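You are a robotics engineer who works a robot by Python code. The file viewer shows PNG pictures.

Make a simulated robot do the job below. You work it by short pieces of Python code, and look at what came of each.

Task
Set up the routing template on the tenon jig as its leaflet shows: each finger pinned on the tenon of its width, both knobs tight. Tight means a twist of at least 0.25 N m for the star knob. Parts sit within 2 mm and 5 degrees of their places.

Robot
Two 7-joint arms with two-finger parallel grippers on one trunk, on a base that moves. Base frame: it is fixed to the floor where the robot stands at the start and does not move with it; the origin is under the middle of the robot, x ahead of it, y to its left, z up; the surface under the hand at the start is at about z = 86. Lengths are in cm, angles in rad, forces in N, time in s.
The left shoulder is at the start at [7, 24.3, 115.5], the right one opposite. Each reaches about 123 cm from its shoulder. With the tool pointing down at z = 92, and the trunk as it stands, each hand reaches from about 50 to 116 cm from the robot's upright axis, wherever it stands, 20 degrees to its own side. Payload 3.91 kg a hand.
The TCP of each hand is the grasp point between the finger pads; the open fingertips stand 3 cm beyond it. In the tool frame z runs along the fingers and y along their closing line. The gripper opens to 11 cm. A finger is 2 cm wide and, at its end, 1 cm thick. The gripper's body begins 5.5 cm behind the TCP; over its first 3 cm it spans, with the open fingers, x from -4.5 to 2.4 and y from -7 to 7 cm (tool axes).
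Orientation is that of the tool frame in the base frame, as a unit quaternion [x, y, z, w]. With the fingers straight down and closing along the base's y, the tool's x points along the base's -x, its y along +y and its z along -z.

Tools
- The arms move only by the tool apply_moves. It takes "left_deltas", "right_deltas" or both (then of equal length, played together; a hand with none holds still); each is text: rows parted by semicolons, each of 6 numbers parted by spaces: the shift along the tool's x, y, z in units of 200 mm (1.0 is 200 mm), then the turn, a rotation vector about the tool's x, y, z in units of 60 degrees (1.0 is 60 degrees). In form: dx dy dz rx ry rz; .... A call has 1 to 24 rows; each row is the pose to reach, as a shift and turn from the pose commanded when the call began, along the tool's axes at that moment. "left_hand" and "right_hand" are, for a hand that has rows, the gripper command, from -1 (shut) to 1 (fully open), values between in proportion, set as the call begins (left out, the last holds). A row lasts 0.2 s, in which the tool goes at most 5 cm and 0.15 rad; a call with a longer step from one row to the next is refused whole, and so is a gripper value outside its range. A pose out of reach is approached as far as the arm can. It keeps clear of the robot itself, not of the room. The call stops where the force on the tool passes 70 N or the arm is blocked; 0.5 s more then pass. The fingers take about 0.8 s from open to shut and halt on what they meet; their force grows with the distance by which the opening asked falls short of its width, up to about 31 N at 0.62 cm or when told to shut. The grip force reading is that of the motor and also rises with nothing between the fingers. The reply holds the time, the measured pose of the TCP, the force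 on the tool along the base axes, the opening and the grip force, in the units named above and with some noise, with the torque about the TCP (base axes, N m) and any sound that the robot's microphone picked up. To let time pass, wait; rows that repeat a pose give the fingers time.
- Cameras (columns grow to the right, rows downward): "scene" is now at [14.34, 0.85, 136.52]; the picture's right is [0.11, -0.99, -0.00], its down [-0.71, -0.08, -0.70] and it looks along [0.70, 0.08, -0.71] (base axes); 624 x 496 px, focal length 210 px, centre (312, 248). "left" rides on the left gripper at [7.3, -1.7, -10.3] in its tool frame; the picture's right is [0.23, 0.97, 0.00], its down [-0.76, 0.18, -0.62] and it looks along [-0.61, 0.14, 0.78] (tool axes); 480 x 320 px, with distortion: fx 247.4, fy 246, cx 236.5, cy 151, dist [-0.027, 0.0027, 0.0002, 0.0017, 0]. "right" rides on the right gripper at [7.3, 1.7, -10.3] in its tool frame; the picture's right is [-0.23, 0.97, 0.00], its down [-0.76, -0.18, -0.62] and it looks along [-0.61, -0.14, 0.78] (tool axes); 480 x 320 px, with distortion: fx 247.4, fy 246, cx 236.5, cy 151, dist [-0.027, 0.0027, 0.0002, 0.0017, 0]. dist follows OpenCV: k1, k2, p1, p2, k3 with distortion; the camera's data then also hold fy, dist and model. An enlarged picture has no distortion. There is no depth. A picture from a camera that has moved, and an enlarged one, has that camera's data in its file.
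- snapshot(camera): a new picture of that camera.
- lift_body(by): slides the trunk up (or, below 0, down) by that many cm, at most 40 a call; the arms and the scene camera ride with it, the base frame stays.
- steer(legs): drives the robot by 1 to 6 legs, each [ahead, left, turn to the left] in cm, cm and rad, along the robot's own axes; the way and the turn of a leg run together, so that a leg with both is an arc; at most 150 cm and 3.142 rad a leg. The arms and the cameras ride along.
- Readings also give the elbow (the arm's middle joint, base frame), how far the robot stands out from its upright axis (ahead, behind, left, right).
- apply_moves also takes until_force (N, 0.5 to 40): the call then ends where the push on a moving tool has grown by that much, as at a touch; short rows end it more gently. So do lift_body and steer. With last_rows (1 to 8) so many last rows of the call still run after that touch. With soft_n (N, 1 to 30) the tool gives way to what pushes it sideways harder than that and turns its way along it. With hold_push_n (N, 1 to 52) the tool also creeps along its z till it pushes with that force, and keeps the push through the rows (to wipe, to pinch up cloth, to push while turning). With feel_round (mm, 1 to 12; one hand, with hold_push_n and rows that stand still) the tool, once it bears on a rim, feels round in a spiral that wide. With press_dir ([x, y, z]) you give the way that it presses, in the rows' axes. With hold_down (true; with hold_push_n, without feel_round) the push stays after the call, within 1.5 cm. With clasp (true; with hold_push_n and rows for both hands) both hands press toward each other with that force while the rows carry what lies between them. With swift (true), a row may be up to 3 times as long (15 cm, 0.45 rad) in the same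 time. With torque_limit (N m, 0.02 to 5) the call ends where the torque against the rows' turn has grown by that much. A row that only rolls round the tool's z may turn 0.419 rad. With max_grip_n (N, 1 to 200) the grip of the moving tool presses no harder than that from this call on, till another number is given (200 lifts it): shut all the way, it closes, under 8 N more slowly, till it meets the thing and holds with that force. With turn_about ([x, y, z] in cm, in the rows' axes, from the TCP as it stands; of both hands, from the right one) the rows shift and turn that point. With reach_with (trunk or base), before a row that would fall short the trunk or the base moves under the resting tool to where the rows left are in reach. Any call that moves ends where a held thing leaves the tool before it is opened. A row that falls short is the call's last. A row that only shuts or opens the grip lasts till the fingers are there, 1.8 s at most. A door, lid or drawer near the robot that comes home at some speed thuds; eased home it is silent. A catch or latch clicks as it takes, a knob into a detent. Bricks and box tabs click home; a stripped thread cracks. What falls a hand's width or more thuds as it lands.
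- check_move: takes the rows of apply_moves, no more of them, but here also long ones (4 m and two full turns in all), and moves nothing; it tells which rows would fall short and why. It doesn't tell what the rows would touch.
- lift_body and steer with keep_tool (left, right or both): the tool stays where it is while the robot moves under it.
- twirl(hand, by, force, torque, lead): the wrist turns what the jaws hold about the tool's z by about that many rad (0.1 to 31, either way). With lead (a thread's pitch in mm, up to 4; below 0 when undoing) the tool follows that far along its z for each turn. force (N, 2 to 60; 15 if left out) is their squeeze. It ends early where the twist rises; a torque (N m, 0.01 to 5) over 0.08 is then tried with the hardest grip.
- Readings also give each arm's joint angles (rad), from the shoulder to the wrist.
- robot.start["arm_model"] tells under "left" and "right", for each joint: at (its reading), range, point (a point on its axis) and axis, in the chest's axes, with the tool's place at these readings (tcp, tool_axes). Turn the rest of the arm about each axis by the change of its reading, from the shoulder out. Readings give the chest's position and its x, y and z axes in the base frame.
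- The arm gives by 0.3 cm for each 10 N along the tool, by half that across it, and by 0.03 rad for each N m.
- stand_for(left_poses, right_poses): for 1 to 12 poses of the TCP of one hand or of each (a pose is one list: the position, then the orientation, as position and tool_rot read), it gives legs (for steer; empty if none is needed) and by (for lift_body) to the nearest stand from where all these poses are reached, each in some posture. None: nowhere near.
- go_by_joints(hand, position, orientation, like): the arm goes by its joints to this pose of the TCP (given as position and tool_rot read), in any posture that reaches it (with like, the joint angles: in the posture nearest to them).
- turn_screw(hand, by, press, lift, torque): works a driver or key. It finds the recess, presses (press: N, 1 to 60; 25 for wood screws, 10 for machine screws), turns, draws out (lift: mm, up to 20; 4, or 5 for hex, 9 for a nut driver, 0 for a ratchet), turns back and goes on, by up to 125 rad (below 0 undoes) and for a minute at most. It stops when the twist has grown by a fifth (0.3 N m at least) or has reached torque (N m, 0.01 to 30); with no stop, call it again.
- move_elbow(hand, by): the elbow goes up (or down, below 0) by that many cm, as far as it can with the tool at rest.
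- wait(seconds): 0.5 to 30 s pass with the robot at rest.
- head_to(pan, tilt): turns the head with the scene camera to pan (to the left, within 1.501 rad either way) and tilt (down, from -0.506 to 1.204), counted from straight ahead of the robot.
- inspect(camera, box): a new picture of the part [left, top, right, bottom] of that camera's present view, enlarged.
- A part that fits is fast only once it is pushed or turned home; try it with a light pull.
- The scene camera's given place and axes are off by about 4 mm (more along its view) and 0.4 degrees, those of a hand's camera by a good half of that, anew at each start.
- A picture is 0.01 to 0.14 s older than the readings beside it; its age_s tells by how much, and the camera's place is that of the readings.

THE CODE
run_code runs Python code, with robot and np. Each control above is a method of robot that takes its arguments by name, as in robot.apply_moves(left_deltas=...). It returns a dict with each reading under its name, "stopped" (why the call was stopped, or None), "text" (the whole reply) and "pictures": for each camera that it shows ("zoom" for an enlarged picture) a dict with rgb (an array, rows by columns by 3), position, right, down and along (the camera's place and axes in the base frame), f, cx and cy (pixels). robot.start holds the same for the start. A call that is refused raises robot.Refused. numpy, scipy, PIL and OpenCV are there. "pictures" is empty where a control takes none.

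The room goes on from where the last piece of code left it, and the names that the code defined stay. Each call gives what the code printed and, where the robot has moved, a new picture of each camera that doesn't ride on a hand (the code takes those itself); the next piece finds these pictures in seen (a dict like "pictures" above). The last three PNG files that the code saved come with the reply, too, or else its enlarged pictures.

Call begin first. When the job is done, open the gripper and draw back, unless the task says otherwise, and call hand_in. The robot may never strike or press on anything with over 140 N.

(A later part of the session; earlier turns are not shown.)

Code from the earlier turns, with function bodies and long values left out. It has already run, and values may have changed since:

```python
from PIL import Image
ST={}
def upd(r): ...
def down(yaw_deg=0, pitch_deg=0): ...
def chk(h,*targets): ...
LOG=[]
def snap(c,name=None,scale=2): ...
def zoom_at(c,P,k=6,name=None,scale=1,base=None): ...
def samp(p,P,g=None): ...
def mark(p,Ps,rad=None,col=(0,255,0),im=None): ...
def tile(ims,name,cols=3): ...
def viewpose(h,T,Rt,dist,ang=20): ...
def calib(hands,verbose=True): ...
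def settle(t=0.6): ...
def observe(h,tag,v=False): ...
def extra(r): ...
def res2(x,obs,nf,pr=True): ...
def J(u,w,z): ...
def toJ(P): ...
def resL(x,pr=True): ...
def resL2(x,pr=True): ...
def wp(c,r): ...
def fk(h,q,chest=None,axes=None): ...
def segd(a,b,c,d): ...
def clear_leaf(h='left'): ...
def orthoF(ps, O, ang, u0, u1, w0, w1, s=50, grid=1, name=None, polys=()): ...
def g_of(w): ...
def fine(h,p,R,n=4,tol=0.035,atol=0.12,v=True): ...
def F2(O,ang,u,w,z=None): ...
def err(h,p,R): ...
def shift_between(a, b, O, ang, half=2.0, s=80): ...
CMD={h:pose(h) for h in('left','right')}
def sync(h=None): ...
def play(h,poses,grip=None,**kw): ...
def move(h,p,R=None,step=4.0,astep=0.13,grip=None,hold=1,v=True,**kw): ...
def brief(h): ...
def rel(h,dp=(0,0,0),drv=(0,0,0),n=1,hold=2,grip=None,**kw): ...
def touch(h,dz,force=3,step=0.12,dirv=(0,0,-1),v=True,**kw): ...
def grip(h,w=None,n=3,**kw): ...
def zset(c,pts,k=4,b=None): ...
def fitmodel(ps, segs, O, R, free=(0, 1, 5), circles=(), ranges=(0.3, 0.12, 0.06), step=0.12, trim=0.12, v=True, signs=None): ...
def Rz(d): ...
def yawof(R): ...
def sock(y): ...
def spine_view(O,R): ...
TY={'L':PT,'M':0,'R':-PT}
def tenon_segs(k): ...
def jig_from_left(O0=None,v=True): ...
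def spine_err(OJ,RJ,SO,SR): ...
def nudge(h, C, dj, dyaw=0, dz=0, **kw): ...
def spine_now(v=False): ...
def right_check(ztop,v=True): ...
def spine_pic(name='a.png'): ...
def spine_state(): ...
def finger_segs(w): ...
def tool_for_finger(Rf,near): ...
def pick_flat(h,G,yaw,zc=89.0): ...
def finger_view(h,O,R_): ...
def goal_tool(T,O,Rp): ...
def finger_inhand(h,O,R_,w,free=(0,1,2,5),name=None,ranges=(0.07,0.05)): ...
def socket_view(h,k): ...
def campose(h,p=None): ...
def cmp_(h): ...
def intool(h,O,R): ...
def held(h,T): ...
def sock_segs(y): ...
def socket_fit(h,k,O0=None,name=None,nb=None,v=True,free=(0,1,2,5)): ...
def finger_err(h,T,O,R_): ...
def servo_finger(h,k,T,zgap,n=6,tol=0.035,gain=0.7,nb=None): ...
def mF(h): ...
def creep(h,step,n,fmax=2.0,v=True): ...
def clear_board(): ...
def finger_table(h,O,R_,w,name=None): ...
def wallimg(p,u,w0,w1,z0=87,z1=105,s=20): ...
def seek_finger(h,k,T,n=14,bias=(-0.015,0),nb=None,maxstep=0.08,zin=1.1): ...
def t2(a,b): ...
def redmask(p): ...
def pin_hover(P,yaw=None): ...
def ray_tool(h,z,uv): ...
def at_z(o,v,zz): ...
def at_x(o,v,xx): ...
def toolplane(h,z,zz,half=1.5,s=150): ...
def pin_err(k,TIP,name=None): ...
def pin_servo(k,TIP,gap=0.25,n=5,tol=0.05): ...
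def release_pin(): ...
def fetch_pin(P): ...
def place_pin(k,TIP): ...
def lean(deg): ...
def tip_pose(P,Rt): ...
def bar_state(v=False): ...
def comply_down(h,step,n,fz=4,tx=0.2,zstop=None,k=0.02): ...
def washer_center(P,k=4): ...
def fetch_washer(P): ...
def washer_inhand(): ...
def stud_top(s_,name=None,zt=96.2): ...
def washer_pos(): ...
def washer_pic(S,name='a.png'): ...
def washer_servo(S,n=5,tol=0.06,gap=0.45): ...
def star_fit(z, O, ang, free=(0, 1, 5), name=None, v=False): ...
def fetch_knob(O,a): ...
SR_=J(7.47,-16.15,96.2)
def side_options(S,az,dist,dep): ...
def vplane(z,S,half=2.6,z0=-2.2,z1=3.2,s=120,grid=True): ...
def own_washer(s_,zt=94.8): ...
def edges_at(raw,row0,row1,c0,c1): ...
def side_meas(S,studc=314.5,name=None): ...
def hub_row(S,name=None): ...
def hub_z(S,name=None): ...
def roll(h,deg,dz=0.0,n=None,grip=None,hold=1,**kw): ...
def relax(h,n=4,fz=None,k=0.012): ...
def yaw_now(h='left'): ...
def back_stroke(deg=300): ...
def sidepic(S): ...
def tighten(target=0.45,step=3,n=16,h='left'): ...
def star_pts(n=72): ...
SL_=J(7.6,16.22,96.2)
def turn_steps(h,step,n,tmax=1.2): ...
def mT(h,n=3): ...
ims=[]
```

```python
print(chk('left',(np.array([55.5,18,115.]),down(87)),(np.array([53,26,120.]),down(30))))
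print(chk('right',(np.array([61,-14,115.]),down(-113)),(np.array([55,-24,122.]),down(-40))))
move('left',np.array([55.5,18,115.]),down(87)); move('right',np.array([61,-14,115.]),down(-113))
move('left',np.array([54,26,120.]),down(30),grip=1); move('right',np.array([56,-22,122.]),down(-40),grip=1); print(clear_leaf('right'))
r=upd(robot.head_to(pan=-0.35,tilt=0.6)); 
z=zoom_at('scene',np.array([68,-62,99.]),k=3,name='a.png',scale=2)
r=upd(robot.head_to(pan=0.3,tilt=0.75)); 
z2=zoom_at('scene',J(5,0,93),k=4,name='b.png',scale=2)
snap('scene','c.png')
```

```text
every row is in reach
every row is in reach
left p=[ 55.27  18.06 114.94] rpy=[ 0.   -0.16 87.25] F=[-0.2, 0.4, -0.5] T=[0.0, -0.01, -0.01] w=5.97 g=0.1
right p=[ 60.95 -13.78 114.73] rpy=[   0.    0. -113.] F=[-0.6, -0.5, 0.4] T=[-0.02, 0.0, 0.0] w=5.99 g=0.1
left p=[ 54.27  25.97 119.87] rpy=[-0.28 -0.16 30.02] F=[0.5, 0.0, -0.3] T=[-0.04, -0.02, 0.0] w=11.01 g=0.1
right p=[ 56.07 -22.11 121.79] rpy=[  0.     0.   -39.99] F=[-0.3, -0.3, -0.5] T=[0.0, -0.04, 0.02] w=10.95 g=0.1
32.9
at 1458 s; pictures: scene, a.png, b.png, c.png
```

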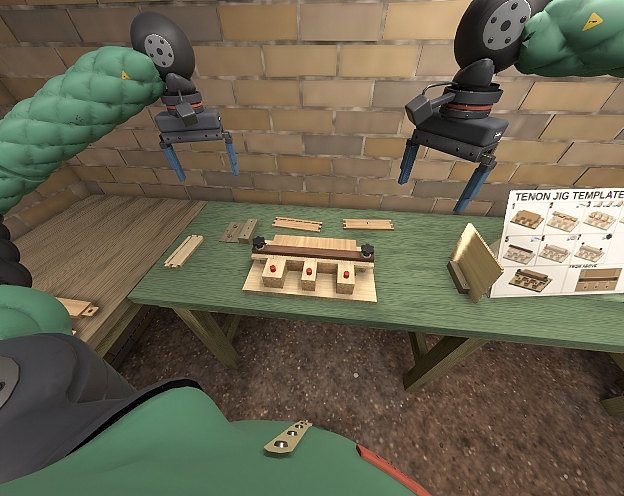

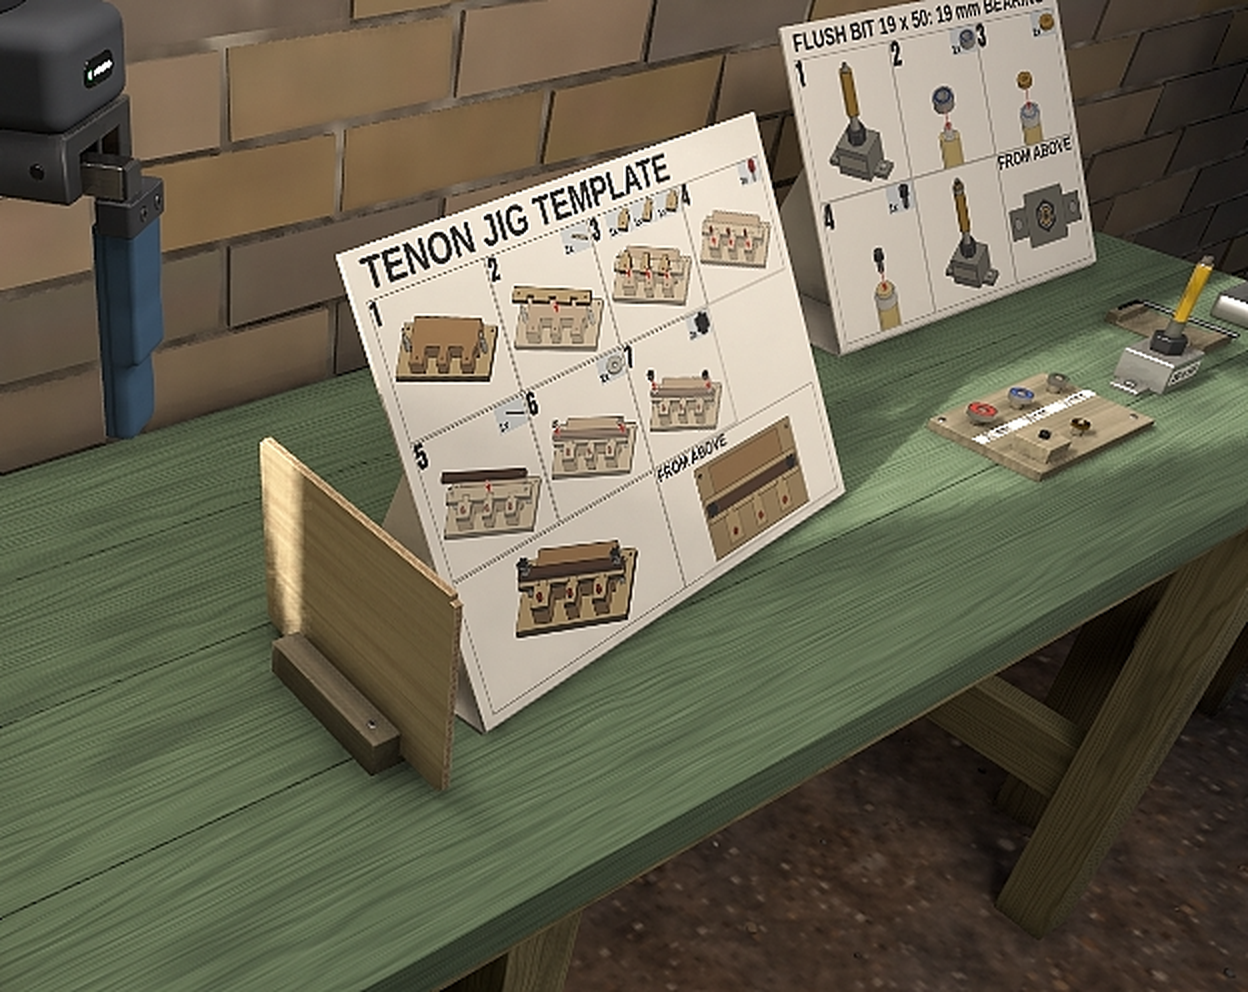

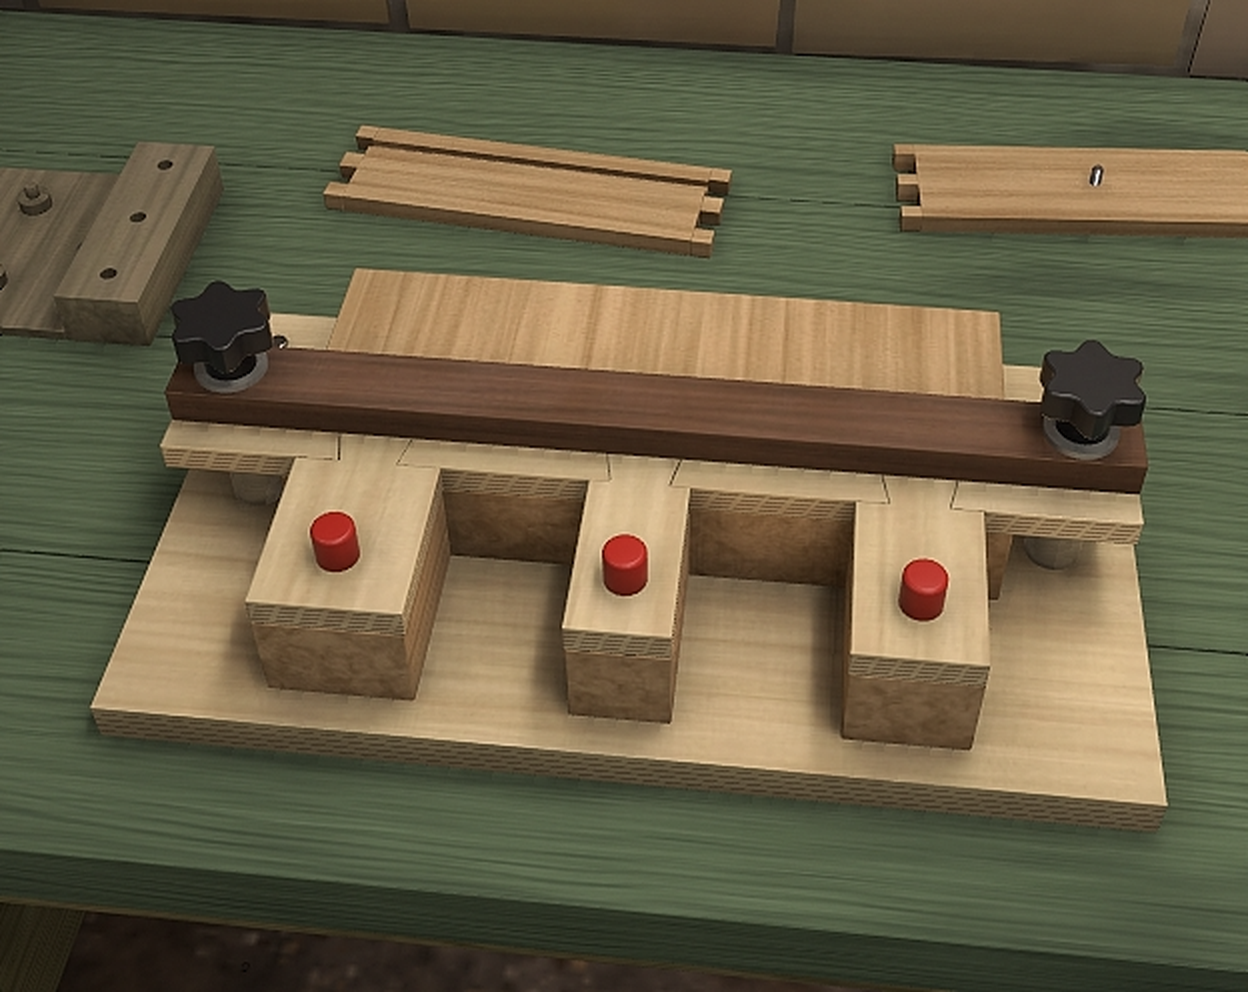

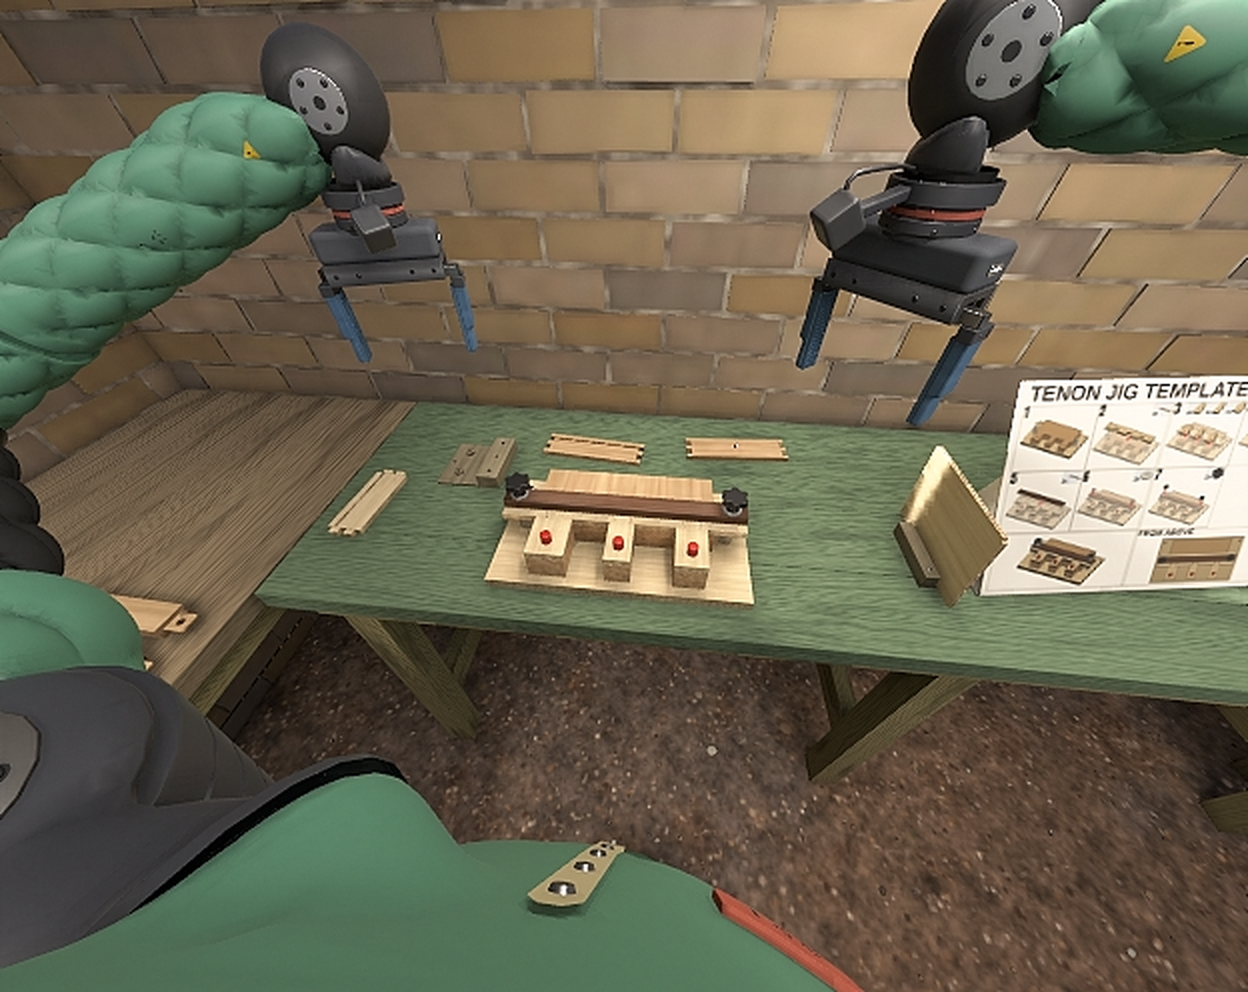

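```python
import re
hits=set()
for t in LOG:
    for l in t.split('\n'):
        if re.search('sound|crack|thud|click|heard|microphone',l,re.I): hits.add(l)
print(len(LOG),hits)
r=robot.wait(seconds=3); print([l for l in r['text'].split('\n') if 'force' in l or 'sound' in l])
ims=[]
for w in (9,0,-9):
    z=zoom_at('scene',J(3,w,93),k=9); ims.append(np.asarray(z['rgb']).astype(np.uint8))
Image.fromarray(np.hstack(ims)).save('a.png')
```

```text
750 {'heard: snap'}
['left_contact_force: [0.2, 0.2, 0.2]', 'left_mean force: [-0.03, -0.05, 0.21]', 'left_gripper_force: 0.0', 'right_contact_force: [-0.3, 0.5, -0.5]', 'right_mean force: [-0.01, -0.05, -0.14]', 'right_gripper_force: 0.1']
at 1461 s; pictures: scene, a.png
```

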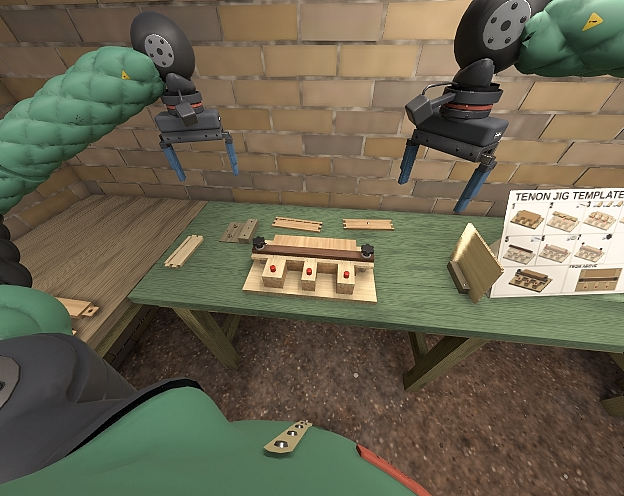

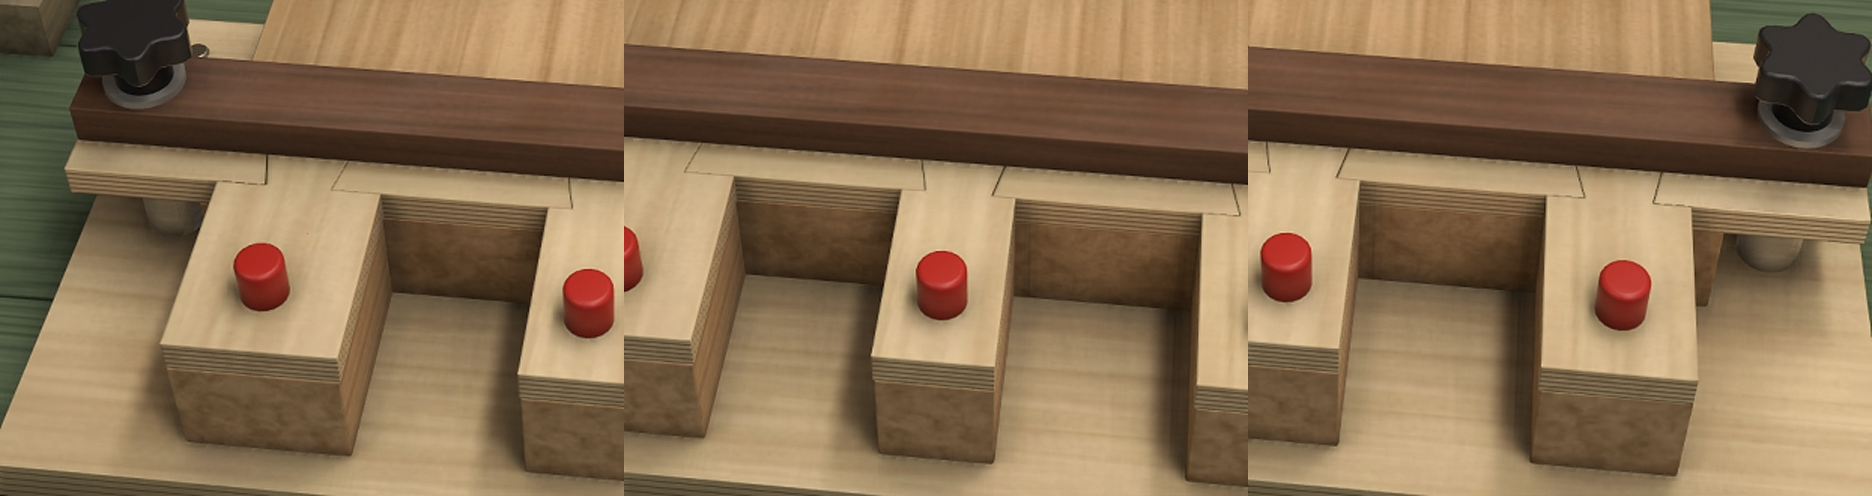

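```python
for i,t in enumerate(LOG):
    if 'heard' in t:
        print(i,[l for l in t.split('\n') if re.match('clock|left_position|right_position|left_contact|right_contact|left_gripper_width|right_gripper_width|heard',l)])
print({k:J(0,TY[k],93) for k in TY} if isinstance(TY,dict) else [J(0,y,93) for y in TY])
```

```text
300 ['clock: 571.9', 'left_position: [53.23, -9.58, 96.32]', 'left_contact_force: [-0.1, -1.2, 8.0]', 'left_gripper_width: 1.42', 'right_position: [55.75, -28.19, 115.91]', 'right_contact_force: [0.0, 0.4, 0.6]', 'right_gripper_width: 5.58', 'heard: snap']
341 ['clock: 629.9', 'left_position: [51.54, 0.66, 96.25]', 'left_contact_force: [-0.2, -4.6, 8.4]', 'left_gripper_width: 1.43', 'right_position: [55.77, -28.19, 116.0]', 'right_contact_force: [0.3, -0.1, 0.7]', 'right_gripper_width: 5.58', 'heard: snap']
387 ['clock: 692.4', 'left_position: [49.22, 10.7, 96.3]', 'left_contact_force: [-0.4, 1.0, 6.7]', 'left_gripper_width: 1.42', 'right_position: [55.81, -28.27, 116.06]', 'right_contact_force: [0.2, 0.1, -0.1]', 'right_gripper_width: 5.58', 'heard: snap']
{'L': array([49.204, 10.707, 93.   ]), 'M': array([51.263,  0.553, 93.   ]), 'R': array([53.321, -9.6  , 93.   ])}
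at 1461 s; pictures: none, as the robot has not moved
```

Request:
hand_in()

```text
Handed in.
```

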